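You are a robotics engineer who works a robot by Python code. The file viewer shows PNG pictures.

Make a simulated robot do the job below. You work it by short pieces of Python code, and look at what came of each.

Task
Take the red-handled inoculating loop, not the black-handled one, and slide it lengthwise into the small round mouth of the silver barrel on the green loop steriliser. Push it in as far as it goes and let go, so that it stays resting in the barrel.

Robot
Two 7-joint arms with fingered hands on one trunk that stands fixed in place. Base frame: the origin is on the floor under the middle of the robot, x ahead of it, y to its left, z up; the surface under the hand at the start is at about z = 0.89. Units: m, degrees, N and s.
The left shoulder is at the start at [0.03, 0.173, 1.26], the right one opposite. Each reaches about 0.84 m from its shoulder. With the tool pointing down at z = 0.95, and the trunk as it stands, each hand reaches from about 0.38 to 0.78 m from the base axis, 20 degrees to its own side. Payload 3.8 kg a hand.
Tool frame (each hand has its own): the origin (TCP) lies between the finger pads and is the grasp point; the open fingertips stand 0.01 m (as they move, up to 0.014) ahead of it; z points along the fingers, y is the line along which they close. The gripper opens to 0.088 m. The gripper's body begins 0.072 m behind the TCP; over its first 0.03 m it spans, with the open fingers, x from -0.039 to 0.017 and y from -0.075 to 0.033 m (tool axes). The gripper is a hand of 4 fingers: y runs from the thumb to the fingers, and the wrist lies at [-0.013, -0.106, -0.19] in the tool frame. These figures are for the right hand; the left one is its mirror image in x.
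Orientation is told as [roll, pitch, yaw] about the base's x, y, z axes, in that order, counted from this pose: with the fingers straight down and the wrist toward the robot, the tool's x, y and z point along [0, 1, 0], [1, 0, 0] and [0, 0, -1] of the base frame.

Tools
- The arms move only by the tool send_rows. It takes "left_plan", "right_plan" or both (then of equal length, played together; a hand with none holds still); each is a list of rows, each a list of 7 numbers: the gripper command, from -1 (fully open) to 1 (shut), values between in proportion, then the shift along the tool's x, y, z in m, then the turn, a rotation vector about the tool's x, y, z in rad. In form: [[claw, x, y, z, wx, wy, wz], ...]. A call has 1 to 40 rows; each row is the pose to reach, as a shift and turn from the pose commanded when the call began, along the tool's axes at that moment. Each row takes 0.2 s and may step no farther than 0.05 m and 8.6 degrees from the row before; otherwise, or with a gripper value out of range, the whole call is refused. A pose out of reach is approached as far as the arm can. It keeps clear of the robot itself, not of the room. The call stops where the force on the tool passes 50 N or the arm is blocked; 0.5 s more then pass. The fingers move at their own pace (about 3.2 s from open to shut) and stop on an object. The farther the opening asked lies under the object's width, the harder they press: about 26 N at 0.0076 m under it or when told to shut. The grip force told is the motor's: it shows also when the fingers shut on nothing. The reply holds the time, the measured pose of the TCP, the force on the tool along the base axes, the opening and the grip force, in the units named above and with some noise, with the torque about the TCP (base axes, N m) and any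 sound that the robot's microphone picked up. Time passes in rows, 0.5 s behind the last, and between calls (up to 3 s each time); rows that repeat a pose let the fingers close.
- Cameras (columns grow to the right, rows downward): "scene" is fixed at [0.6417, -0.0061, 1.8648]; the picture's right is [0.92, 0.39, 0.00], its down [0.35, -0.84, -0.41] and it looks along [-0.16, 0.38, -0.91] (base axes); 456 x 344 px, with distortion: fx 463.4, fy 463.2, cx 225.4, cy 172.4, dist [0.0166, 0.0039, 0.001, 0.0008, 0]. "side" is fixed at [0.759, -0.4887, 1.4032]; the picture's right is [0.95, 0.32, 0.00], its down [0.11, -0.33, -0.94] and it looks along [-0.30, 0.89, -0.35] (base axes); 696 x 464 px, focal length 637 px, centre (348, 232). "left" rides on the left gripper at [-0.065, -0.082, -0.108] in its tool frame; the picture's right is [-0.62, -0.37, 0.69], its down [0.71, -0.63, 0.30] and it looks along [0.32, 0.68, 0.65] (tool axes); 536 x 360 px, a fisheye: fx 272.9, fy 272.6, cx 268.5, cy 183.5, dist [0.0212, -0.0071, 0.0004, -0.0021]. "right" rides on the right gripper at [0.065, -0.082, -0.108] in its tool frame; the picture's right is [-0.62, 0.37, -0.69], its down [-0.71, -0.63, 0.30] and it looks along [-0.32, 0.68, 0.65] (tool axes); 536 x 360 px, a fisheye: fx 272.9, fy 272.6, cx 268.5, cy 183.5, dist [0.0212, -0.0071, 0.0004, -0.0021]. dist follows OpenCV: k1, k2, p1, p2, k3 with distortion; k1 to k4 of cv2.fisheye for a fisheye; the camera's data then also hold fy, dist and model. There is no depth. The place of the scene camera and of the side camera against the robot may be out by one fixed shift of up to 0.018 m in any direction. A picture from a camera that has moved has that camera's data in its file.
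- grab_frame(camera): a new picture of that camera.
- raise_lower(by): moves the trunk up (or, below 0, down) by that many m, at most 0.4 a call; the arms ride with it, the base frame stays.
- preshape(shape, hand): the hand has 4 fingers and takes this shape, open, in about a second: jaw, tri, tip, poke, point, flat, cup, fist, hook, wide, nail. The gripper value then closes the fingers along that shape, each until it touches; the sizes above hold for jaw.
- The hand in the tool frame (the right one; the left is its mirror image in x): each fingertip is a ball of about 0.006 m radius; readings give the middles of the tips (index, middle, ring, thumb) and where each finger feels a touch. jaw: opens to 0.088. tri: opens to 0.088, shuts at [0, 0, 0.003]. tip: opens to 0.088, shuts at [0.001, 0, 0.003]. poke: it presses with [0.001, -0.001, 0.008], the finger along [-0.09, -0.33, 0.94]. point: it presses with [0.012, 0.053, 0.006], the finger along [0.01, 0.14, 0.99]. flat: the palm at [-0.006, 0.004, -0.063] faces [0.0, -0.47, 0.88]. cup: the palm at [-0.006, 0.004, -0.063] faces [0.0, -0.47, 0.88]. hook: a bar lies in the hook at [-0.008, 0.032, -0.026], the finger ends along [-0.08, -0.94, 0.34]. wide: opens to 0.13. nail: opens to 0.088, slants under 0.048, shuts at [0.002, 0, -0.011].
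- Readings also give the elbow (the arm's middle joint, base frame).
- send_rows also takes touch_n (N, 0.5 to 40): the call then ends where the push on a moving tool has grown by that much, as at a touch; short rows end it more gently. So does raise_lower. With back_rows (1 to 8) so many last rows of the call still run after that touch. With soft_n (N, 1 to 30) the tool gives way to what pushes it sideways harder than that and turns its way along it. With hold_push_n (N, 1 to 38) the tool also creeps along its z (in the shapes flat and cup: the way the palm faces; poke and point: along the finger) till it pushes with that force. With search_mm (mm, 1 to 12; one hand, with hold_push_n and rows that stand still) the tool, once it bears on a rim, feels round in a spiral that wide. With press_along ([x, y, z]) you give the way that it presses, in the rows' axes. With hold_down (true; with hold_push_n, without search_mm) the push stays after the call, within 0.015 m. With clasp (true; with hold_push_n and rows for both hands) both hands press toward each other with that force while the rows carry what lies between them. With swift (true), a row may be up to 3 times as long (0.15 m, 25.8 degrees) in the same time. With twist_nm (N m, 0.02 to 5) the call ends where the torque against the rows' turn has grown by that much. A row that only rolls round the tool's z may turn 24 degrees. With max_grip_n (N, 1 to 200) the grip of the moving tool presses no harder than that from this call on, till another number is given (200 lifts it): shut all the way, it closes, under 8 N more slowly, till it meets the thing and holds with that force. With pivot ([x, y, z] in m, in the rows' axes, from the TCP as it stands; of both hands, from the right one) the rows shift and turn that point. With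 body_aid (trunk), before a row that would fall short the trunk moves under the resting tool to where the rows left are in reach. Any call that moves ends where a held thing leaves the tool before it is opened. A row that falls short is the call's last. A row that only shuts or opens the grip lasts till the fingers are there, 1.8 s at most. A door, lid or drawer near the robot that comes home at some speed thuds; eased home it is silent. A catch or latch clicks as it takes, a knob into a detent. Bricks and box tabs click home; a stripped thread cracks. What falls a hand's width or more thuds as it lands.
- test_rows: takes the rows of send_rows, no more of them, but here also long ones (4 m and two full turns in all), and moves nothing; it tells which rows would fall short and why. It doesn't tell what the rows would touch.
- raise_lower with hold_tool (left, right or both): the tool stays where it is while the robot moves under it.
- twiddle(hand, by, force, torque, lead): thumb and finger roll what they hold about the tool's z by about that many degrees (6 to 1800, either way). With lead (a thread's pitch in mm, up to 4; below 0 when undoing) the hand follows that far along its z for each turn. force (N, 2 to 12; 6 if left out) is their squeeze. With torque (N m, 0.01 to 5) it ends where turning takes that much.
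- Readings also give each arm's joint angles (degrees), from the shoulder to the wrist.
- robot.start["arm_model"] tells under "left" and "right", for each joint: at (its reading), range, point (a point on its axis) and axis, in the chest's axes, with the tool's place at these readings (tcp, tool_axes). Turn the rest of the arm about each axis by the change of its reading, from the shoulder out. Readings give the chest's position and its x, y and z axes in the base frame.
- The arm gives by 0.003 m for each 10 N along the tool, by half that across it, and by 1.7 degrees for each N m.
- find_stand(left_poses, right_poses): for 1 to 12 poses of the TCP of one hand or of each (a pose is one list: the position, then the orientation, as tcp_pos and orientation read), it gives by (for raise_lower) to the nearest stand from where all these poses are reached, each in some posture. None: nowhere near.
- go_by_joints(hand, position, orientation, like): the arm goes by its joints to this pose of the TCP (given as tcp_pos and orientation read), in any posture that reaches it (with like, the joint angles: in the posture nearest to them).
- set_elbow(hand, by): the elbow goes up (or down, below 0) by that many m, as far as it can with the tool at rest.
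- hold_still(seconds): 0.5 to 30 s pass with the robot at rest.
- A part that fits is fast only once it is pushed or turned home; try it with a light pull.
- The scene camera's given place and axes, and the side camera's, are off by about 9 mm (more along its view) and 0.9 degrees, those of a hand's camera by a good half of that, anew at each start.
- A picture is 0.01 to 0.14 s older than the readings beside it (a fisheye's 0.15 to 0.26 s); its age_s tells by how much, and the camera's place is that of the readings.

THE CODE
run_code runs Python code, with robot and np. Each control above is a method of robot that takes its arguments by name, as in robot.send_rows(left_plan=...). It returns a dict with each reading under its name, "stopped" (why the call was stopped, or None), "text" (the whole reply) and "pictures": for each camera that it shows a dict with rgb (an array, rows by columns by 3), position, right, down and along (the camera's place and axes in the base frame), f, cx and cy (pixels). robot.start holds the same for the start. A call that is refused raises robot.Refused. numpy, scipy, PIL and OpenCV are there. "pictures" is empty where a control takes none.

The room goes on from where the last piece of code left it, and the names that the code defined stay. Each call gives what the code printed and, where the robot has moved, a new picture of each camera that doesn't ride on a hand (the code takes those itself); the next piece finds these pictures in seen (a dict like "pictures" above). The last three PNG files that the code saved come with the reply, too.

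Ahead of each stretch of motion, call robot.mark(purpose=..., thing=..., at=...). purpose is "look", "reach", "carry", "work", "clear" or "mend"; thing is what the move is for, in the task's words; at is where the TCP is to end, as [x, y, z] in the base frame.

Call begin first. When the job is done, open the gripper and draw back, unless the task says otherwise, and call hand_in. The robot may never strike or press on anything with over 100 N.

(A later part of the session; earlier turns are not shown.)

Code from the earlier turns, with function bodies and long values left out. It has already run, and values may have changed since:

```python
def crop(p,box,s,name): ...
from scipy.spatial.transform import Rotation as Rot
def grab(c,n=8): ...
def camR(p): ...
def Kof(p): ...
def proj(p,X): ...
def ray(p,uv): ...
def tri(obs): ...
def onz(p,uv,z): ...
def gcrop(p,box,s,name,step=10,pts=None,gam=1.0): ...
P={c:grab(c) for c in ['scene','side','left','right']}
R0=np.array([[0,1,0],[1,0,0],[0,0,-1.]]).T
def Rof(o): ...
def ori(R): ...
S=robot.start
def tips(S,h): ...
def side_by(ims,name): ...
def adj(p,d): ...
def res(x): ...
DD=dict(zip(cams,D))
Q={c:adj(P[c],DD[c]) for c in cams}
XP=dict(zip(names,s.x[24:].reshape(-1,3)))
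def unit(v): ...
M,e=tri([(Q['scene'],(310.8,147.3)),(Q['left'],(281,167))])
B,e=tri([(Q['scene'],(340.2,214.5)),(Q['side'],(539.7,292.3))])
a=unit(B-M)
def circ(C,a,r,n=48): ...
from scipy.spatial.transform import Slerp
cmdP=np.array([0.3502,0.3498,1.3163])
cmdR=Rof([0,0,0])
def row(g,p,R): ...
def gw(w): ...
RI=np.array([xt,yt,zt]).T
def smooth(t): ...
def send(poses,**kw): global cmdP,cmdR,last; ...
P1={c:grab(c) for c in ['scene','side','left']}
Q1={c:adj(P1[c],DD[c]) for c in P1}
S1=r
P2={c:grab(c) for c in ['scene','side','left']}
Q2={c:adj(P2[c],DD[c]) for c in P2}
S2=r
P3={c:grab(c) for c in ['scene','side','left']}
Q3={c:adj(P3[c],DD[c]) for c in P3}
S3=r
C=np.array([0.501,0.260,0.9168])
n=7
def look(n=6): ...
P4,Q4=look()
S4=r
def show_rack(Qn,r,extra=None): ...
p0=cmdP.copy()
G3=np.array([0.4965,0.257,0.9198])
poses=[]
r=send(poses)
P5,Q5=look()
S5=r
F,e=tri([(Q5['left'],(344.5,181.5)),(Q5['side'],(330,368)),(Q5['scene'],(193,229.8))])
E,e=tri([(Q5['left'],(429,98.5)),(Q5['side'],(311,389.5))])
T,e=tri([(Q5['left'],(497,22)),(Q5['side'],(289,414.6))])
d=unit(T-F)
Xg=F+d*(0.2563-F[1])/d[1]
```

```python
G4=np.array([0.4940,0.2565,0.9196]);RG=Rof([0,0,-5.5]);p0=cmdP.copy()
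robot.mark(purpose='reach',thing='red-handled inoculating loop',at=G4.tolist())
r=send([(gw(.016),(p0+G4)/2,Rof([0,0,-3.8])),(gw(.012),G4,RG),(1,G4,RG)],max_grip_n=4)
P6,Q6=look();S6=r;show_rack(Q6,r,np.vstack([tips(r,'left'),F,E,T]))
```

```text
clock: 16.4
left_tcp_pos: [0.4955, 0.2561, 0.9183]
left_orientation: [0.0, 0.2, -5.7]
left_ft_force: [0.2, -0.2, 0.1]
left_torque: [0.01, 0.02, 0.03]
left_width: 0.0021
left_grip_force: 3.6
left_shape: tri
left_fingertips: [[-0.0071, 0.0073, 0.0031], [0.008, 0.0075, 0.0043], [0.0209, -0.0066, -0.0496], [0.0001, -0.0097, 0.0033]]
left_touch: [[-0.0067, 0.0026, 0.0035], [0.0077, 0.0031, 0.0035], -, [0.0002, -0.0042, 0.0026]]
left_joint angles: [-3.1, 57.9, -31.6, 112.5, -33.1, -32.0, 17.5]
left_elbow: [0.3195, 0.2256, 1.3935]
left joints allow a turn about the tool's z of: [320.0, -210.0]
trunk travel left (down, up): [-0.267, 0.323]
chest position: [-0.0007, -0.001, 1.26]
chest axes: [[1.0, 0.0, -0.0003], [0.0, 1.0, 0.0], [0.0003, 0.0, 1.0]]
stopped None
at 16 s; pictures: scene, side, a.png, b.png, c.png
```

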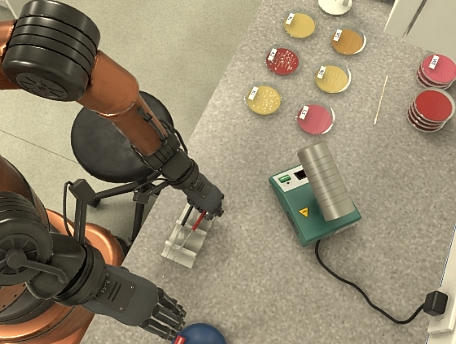

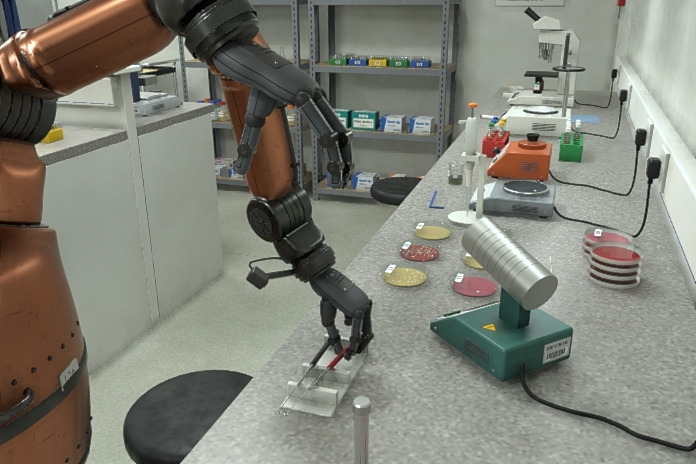

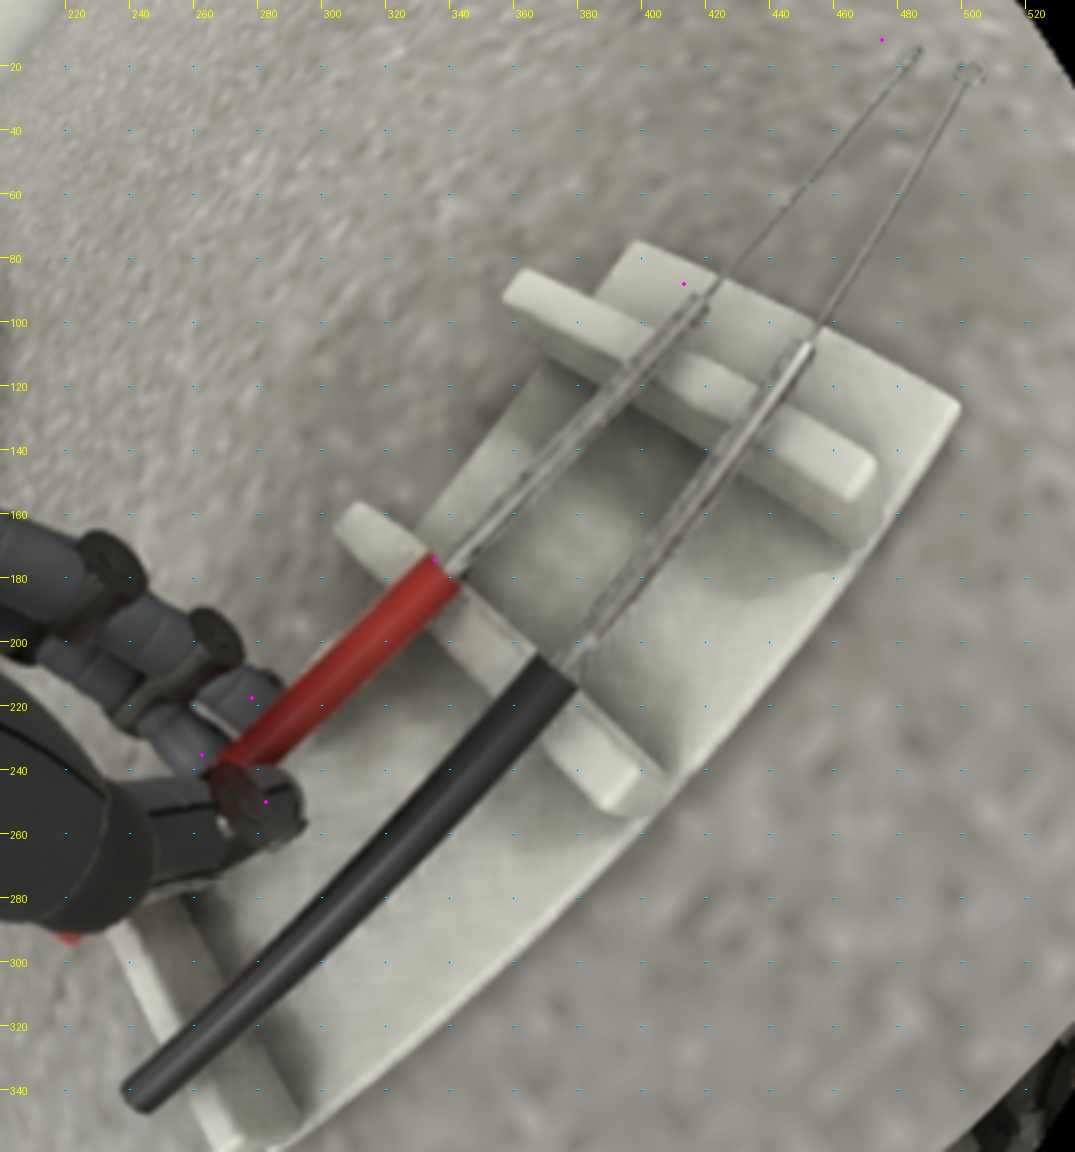

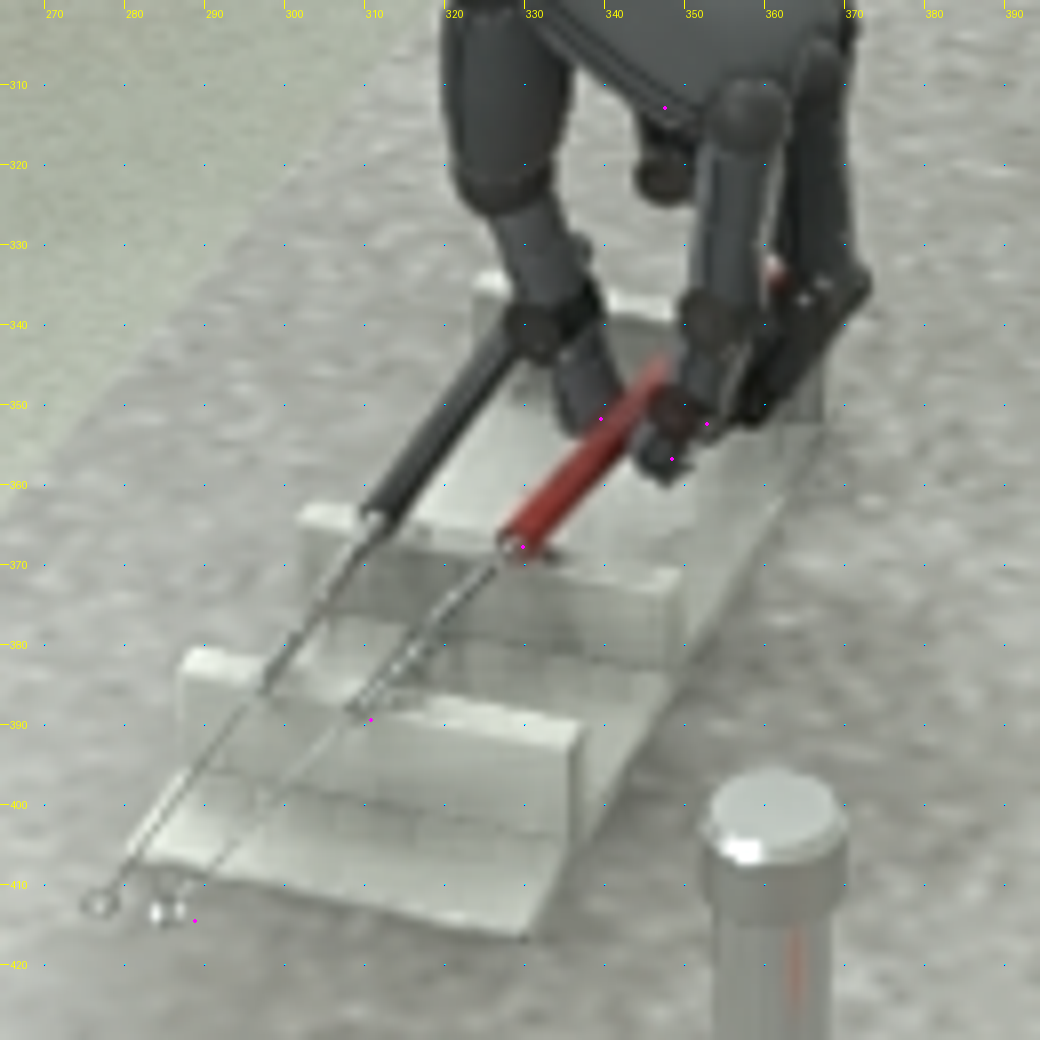

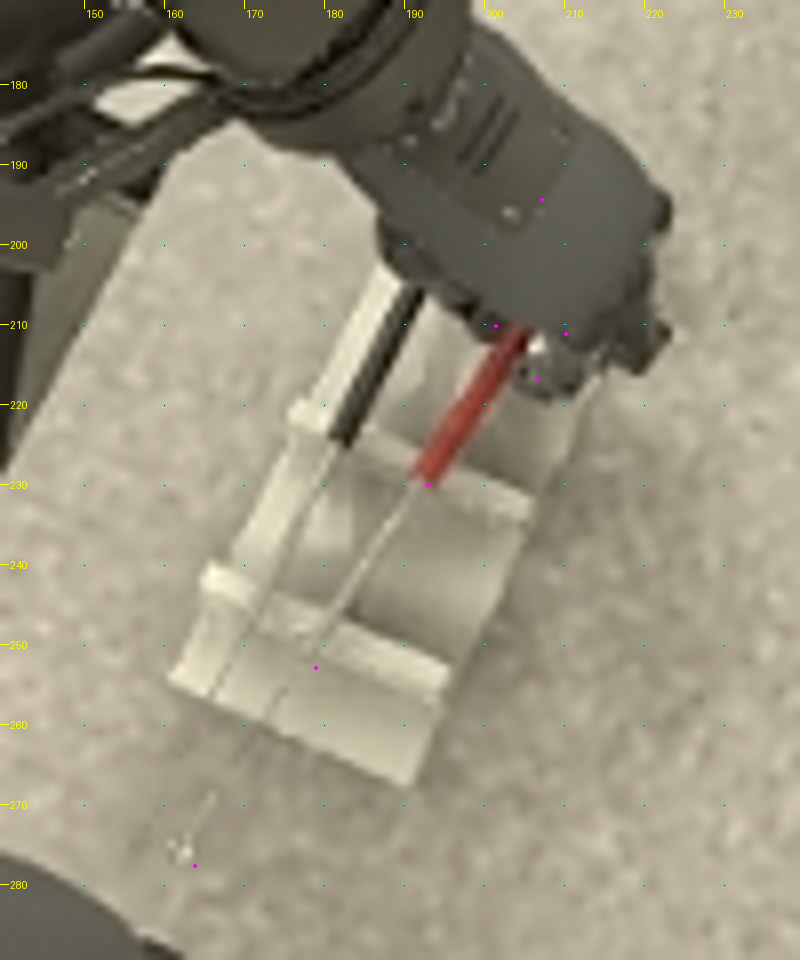

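```python
robot.mark(purpose='carry',thing='red-handled inoculating loop',at=(M-a*.185).tolist())
p0=cmdP.copy()
r=send([(1,p0+[0,0,z],RG) for z in [.004,.012,.022,.032,.04]])
P7,Q7=look();S7=r
ex=np.vstack([tips(r,'left')])
gcrop(Q7['left'],(200,0,536,360),3.2,'a.png',step=20,pts=proj(Q7['left'],ex))
gcrop(Q7['side'],(265,290,395,430),8,'b.png',pts=proj(Q7['side'],ex),gam=.8)
```

```text
clock: 17.8
left_tcp_pos: [0.4941, 0.2575, 0.9588]
left_orientation: [0.0, 0.2, -5.7]
left_ft_force: [-0.3, -0.3, -0.4]
left_torque: [0.04, 0.0, -0.01]
left_width: 0.0021
left_grip_force: 4.3
left_shape: tri
left_fingertips: [[-0.0071, 0.0073, 0.0031], [0.008, 0.0075, 0.0043], [0.0211, -0.0053, -0.0516], [0.0001, -0.0097, 0.0033]]
left_touch: [[-0.0066, 0.0022, 0.002], [0.0074, 0.0032, 0.0035], -, [0.0, -0.0049, 0.0032]]
left_joint angles: [-4.5, 50.5, -31.2, 115.6, -35.7, -27.6, 18.1]
left_elbow: [0.3008, 0.2319, 1.4331]
left joints allow a turn about the tool's z of: [320.0, -220.0]
trunk travel left (down, up): [-0.267, 0.323]
chest position: [-0.0008, -0.0009, 1.26]
chest axes: [[1.0, 0.0, -0.0002], [0.0, 1.0, -0.0001], [0.0002, 0.0001, 1.0]]
stopped None
at 18 s; pictures: scene, side, a.png, b.png
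```

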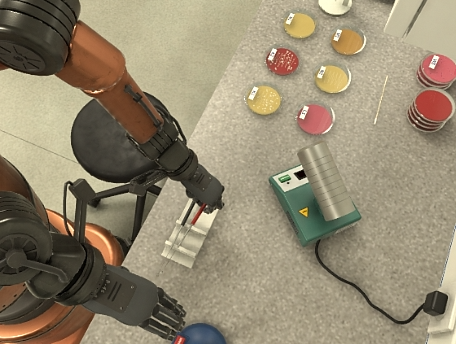

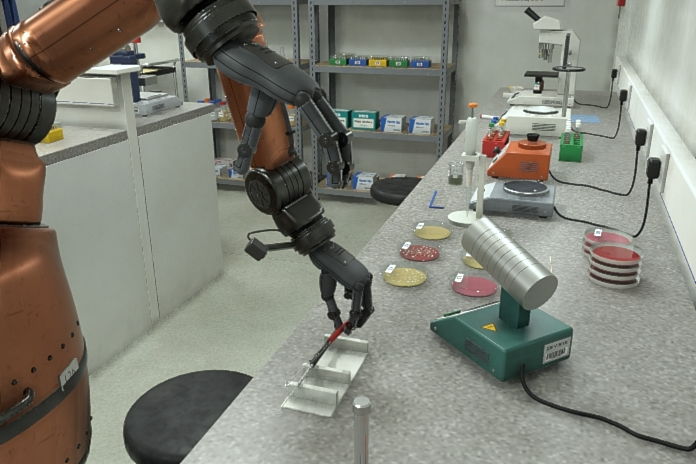

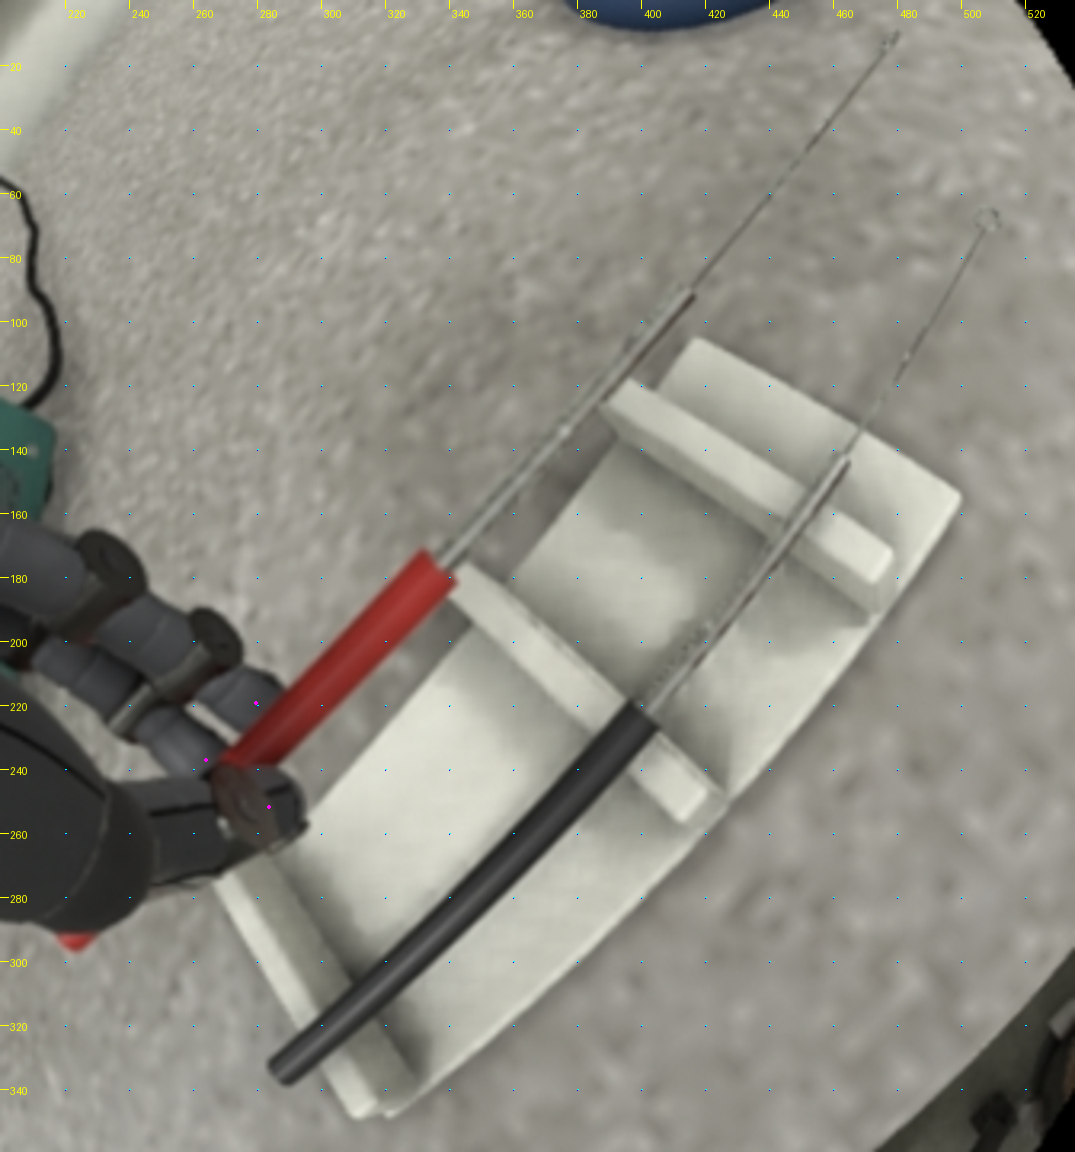

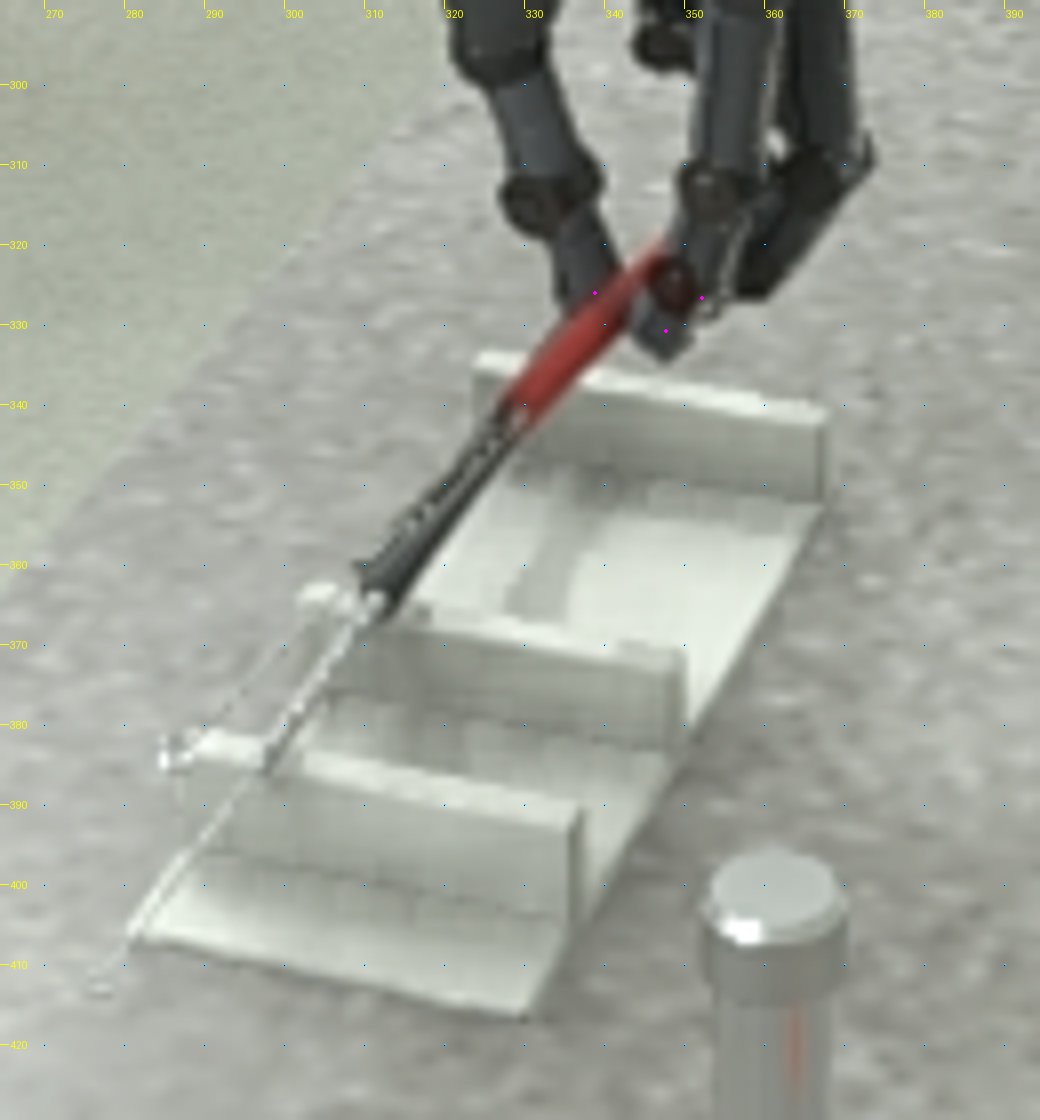

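```python
def toolpose(r): return np.array(r['left_tcp_pos']),Rof(r['left_orientation'])
F,e=tri([(Q7['left'],(337.3,175.6)),(Q7['side'],(329,341.3))]);print(F,e)
T,e=tri([(Q7['left'],(477.7,12)),(Q7['side'],(286.6,383.6))]);print(T,e)
p,R=toolpose(S7)
Ft=(F-p)@R;Tt=(T-p)@R;dt=unit(Tt-Ft);Tt=Tt+dt*.003;print(Ft,Tt,dt)
def align(u,v):
    c=np.cross(u,v);s=np.linalg.norm(c);return Rot.from_rotvec(c/s*np.arctan2(s,u@v)).as_matrix()
RI2=align(RI@dt,a)@RI;print(ori(RI2))
Tend=M-a*.022;Pend=Tend-RI2@Tt;print(Pend)
p0=cmdP.copy();c1=p0+[0,.02,.10];c2=Pend+[-.035,-.03,.01]
sl=Slerp([0,1],Rot.from_matrix([cmdR,RI2]));n=18;poses=[]
for i in range(1,n+1):
    t=smooth(i/n);pp=(1-t)**3*p0+3*t*(1-t)**2*c1+3*t*t*(1-t)*c2+t**3*Pend;RR=sl(t).as_matrix()
    poses.append((1,pp,RR));tip=pp+RR@Tt;v=tip-M
    print(pp.round(3),tip.round(3),round(v@a,3),round(np.linalg.norm(v-a*(v@a)),3))
print(robot.test_rows(left_plan=[row(*x) for x in poses]+[row(1,Pend+a*.16,RI2)])['text'])
```

```text
[0.48728915 0.21091955 0.95812079] [array([-0., -0.]), array([-0.,  0.])]
[0.47476695 0.09915064 0.96026279] [array([-0.2,  0. ]), array([-0.1,  0. ])]
[-0.04702659 -0.00214843  0.00068671] [-0.1624858  -0.00355178 -0.00150753] [-0.99974565 -0.01215141 -0.01899963]
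[18.13731603 -0.21045996 48.54257918]
[0.51890636 0.5366931  1.11325098]
[0.494 0.257 0.962] [0.476 0.096 0.963] 0.112 0.36
[0.494 0.259 0.97 ] [0.48  0.097 0.97 ] 0.112 0.355
[0.494 0.264 0.981] [0.486 0.102 0.979] 0.11 0.346
[0.494 0.273 0.996] [0.494 0.111 0.991] 0.106 0.333
[0.493 0.287 1.012] [0.503 0.125 1.004] 0.1 0.315
[0.493 0.307 1.029] [0.513 0.146 1.018] 0.089 0.292
[0.493 0.332 1.047] [0.524 0.174 1.031] 0.076 0.264
[0.493 0.361 1.063] [0.536 0.206 1.043] 0.06 0.232
[0.493 0.393 1.078] [0.548 0.242 1.054] 0.043 0.198
[0.495 0.424 1.09 ] [0.561 0.279 1.062] 0.026 0.162
[0.497 0.454 1.1  ] [0.573 0.315 1.067] 0.01 0.127
[0.5   0.48  1.107] [0.586 0.347 1.07 ] -0.003 0.095
[0.504 0.501 1.111] [0.598 0.375 1.071] -0.012 0.066
[0.508 0.517 1.114] [0.609 0.397 1.07 ] -0.019 0.042
[0.512 0.527 1.114] [0.619 0.413 1.069] -0.022 0.024
[0.515 0.533 1.114] [0.626 0.424 1.066] -0.022 0.011
[0.518 0.536 1.114] [0.631 0.43  1.065] -0.022 0.003
[0.519 0.537 1.113] [0.633 0.432 1.064] -0.022 0.0
every row is in reach
left fingertips at the last pose, as now bent (base frame): [[0.641, 0.436, 1.06], [0.63, 0.445, 1.065], [0.626, 0.433, 1.122], [0.625, 0.427, 1.063]]
at 18 s; pictures: scene, side
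```

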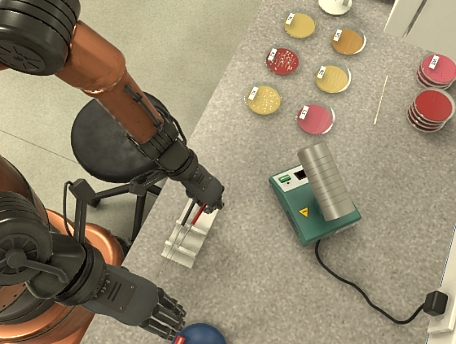

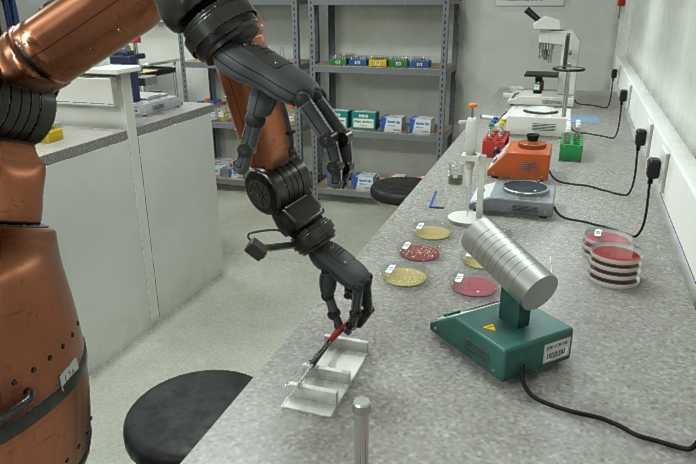

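```python
robot.mark(purpose='carry',thing='red-handled inoculating loop',at=Pend.tolist())
r=send(poses)
P8,Q8=look();S8=r
def show_b(Qn,r):
    p,R=toolpose(r)
    ex=np.vstack([tips(r,'left'),p+R@Tt,p+R@Ft,M,circ(M,a,.014,16),circ(M+.003*a,a,.03,24),XP['led'],XP['sw'],XP['p1'],XP['p2'],XP['p3'],XP['p4']])
    gcrop(Qn['left'],(216,0,536,300),3.8,'a.png',step=20,pts=proj(Qn['left'],ex))
    gcrop(Qn['side'],(380,150,540,290),7,'b.png',pts=proj(Qn['side'],ex))
    gcrop(Qn['scene'],(240,30,370,190),7,'c.png',pts=proj(Qn['scene'],ex))
show_b(Q8,r)
```

```text
clock: 21.9
left_tcp_pos: [0.5176, 0.5369, 1.1123]
left_orientation: [18.1, -0.3, 48.6]
left_ft_force: [-0.3, -0.2, -0.5]
left_torque: [-0.01, -0.01, -0.03]
left_width: 0.0021
left_grip_force: 4.0
left_shape: tri
left_fingertips: [[-0.0071, 0.0073, 0.0031], [0.008, 0.0075, 0.0043], [0.0211, -0.0053, -0.0516], [0.0001, -0.0097, 0.0033]]
left_touch: [[-0.0062, 0.0035, 0.0028], [0.008, 0.0031, 0.0034], -, [-0.0002, -0.0053, 0.0032]]
left_joint angles: [-5.0, 49.5, -54.3, 80.5, -17.4, 23.0, 32.1]
left_elbow: [0.2899, 0.2478, 1.4388]
left joints allow a turn about the tool's z of: [90.0, -70.0]
trunk travel left (down, up): [-0.267, 0.323]
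chest position: [-0.0007, -0.0008, 1.2601]
chest axes: [[1.0, 0.0, -0.0003], [0.0, 1.0, -0.0002], [0.0003, 0.0002, 1.0]]
stopped None
at 22 s; pictures: scene, side, a.png, b.png, c.png
```

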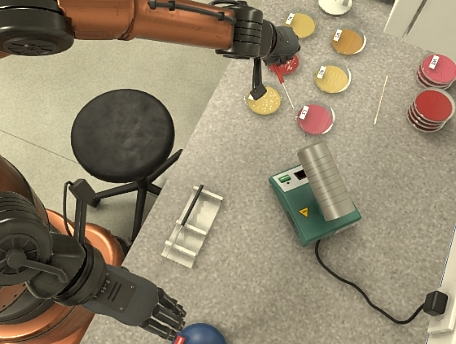

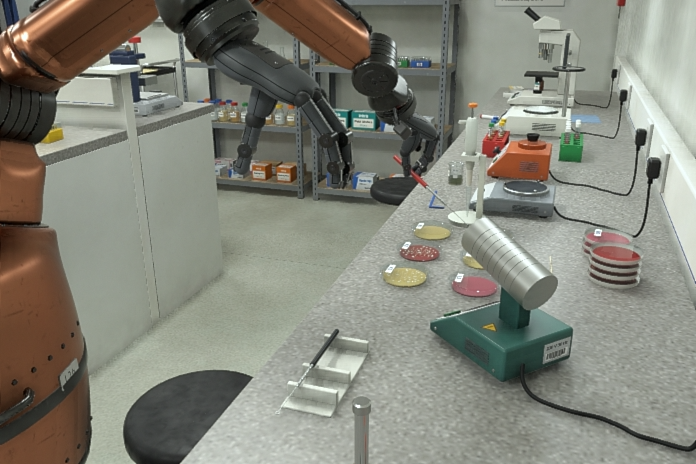

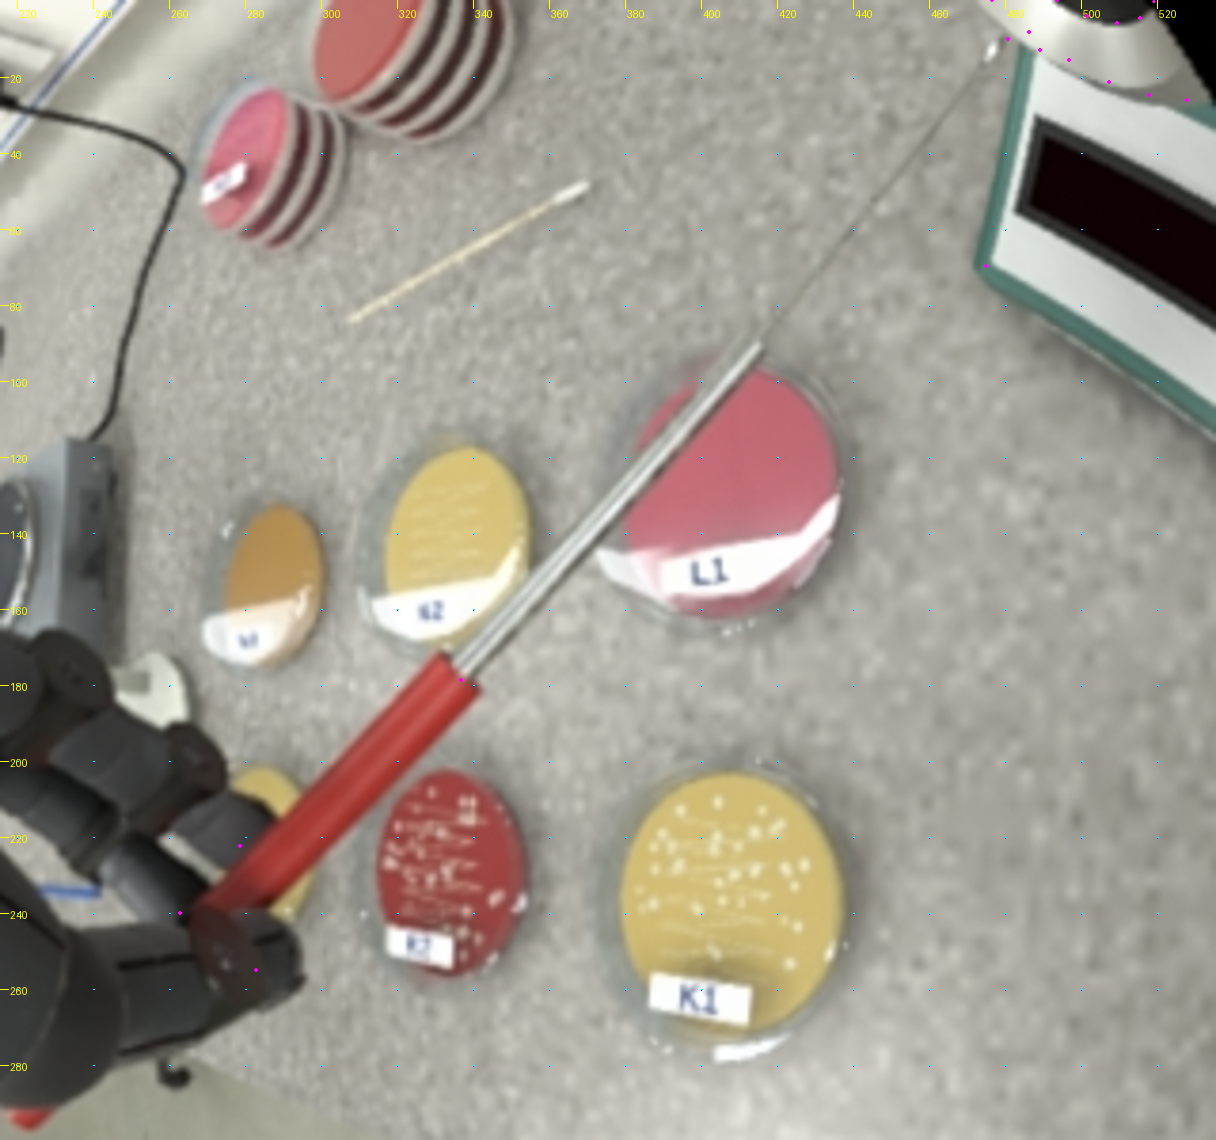

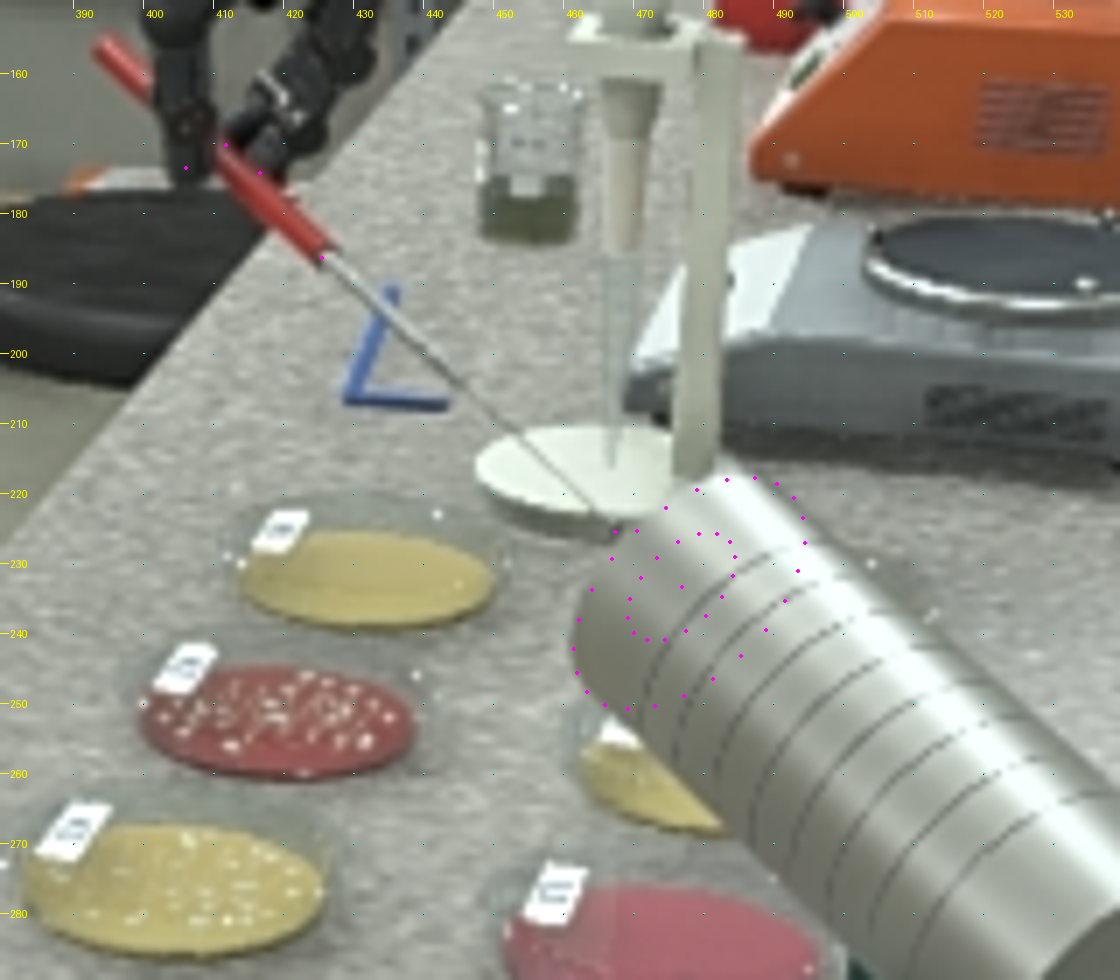

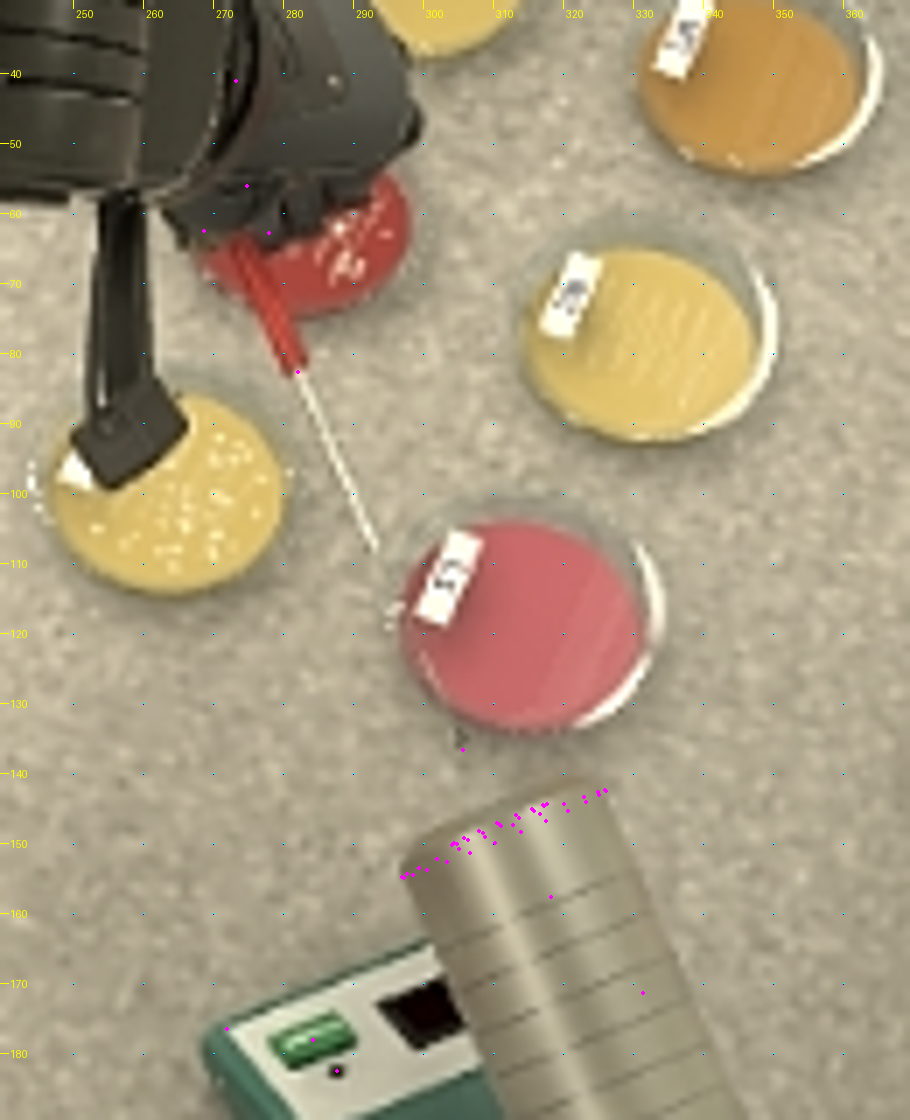

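```python
p0=cmdP.copy()
robot.mark(purpose='work',thing='red-handled inoculating loop into the silver barrel',at=(p0+a*.105).tolist())
r=send([(1,p0+a*s,RI2) for s in np.arange(1,22)*.005],touch_n=1.5)
P9,Q9=look();S9=r
def show_b(Qn,r):
    p,R=toolpose(r)
    print('depth',(p+R@Tt-M)@a)
    ex=np.vstack([tips(r,'left'),p+R@Tt,p+R@Ft,M,circ(M,a,.014,16),circ(M+.003*a,a,.03,24),XP['led'],XP['sw'],XP['p1'],XP['p2'],XP['p3'],XP['p4'],XP['tri'],B])
    gcrop(Qn['left'],(216,0,536,320),3.6,'a.png',step=20,pts=proj(Qn['left'],ex))
    gcrop(Qn['side'],(410,170,570,310),7,'b.png',pts=proj(Qn['side'],ex))
    gcrop(Qn['scene'],(250,70,380,230),7,'c.png',pts=proj(Qn['scene'],ex))
show_b(Q9,r)
```

```text
clock: 26.7
left_tcp_pos: [0.5921, 0.4699, 1.0822]
left_orientation: [18.1, -0.3, 48.6]
left_ft_force: [0.4, -0.9, 0.3]
left_torque: [0.04, 0.0, 0.03]
left_width: 0.0014
left_grip_force: 4.0
left_shape: tri
left_fingertips: [[-0.0071, 0.0073, 0.0031], [0.008, 0.0075, 0.0043], [0.0208, -0.004, -0.0529], [0.0001, -0.0097, 0.0033]]
left_touch: [[-0.0073, 0.0038, 0.0024], [0.0078, 0.0033, 0.0035], -, [-0.0006, -0.0047, 0.0031]]
left_joint angles: [-6.7, 61.7, -52.5, 66.0, -14.2, 32.6, 39.0]
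left_elbow: [0.3238, 0.2129, 1.3855]
left joints allow a turn about the tool's z of: [80.0, -40.0]
trunk travel left (down, up): [-0.267, 0.323]
chest position: [-0.0007, -0.0009, 1.2601]
chest axes: [[1.0, 0.0, -0.0003], [0.0, 1.0, -0.0001], [0.0003, 0.0001, 1.0]]
stopped None
depth 0.08184033913255953
at 27 s; pictures: scene, side, a.png, b.png, c.png
```

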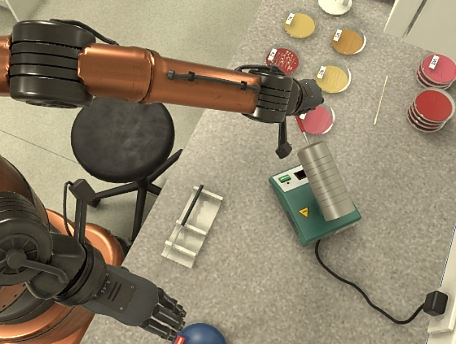

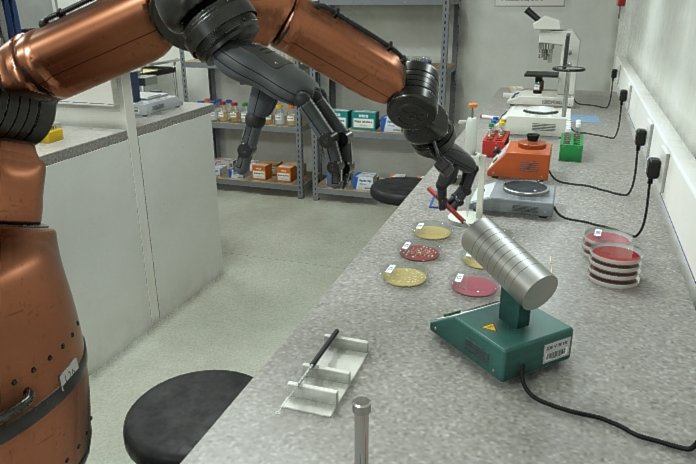

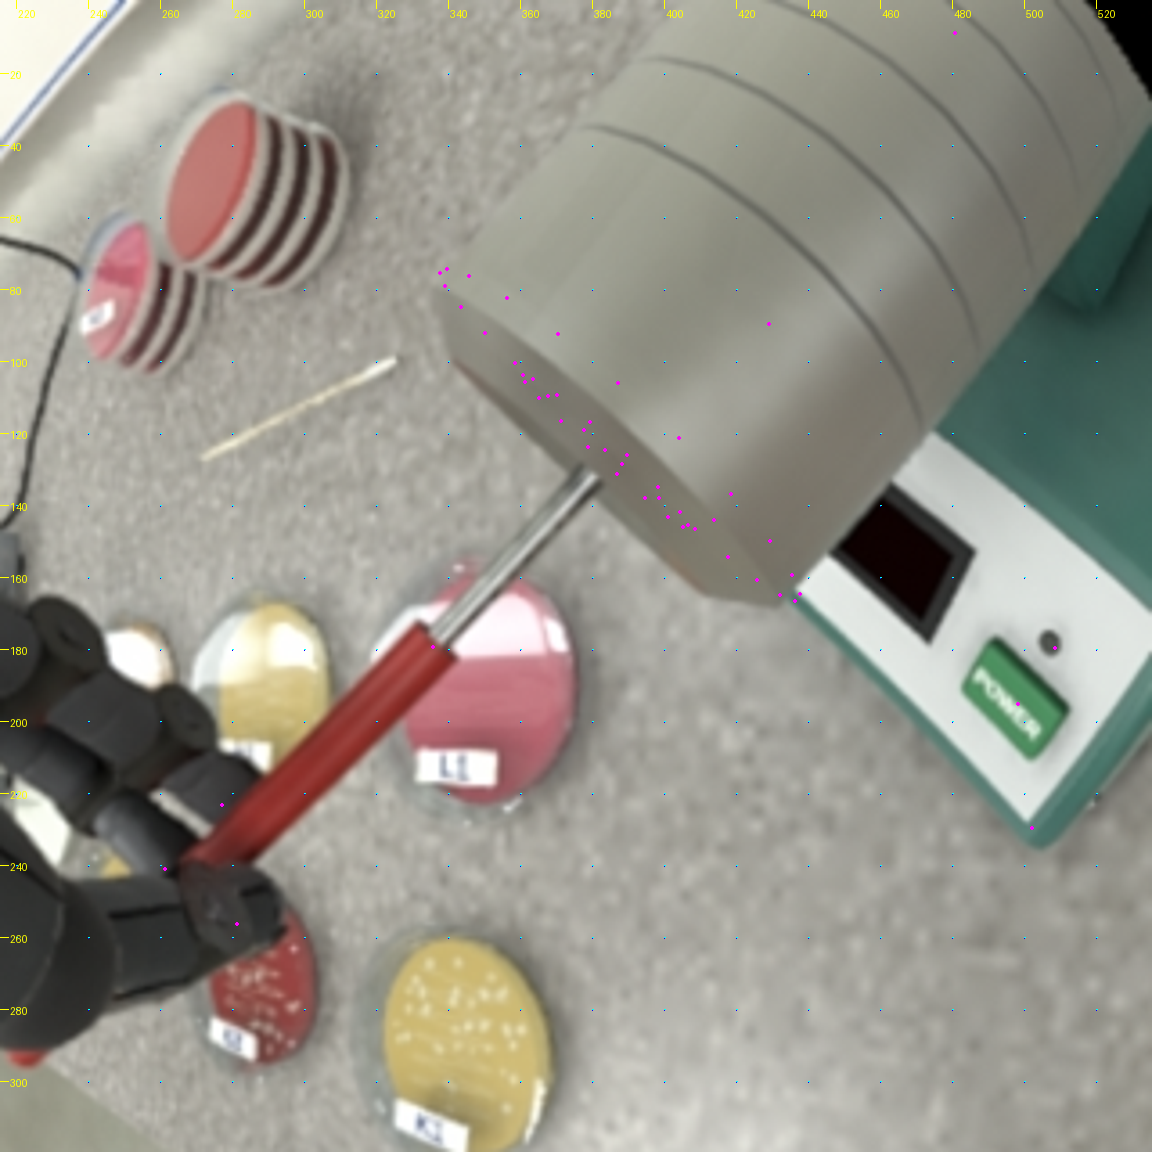

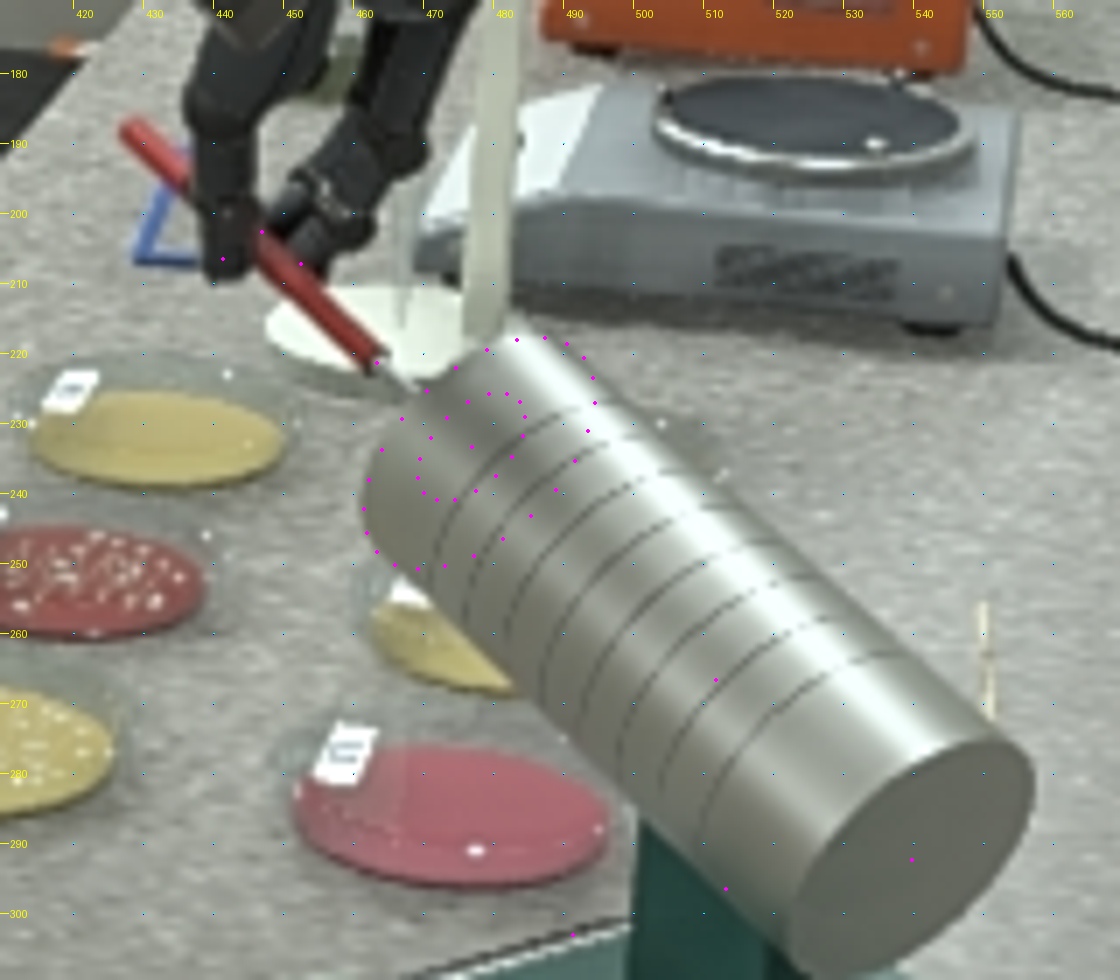

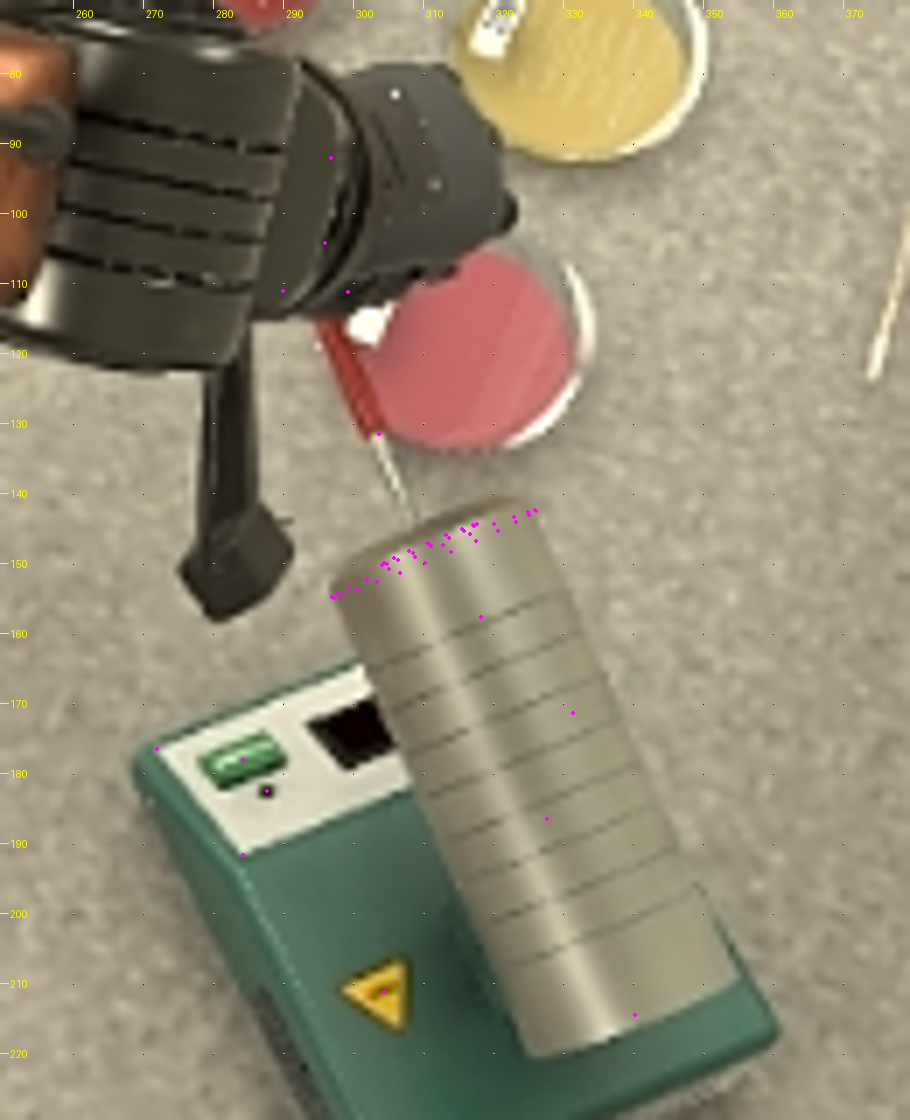

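```python
p0=cmdP.copy()
robot.mark(purpose='work',thing='red-handled inoculating loop into the silver barrel',at=(p0+a*.055).tolist())
r=send([(1,p0+a*s,RI2) for s in np.arange(1,29)*.002],touch_n=1.3)
P10,Q10=look();S10=r;show_b(Q10,r)
```

```text
clock: 32.6
left_tcp_pos: [0.6282, 0.4388, 1.0678]
left_orientation: [18.1, -0.3, 48.6]
left_ft_force: [-0.4, 0.1, -0.2]
left_torque: [-0.03, 0.02, -0.02]
left_width: 0.001
left_grip_force: 4.2
left_shape: tri
left_fingertips: [[-0.0071, 0.0073, 0.0031], [0.007, 0.0059, 0.0035], [0.0208, -0.004, -0.0529], [0.0001, -0.0097, 0.0033]]
left_touch: [[-0.0073, 0.0021, 0.0033], [0.0068, 0.0031, 0.0038], -, [-0.0002, -0.0053, 0.0032]]
left_joint angles: [-5.4, 68.2, -51.0, 54.5, -12.7, 39.6, 41.3]
left_elbow: [0.3378, 0.2078, 1.355]
left joints allow a turn about the tool's z of: [70.0, -30.0]
trunk travel left (down, up): [-0.267, 0.323]
chest position: [-0.0009, -0.0008, 1.2601]
chest axes: [[1.0, 0.0, -0.0001], [0.0, 1.0, -0.0002], [0.0001, 0.0002, 1.0]]
stopped in row 27 (left hand): the force on the tool changed by as much as was asked; the commanded pose now lies on the row's line, as far along as the tool got
stopped stopped in row 27 (left hand): the force on the tool changed by as much as was asked; the commanded pose now lies on the row's line, as far along as the tool got
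depth 0.13160408310231625
at 33 s; pictures: scene, side, a.png, b.png, c.png
```

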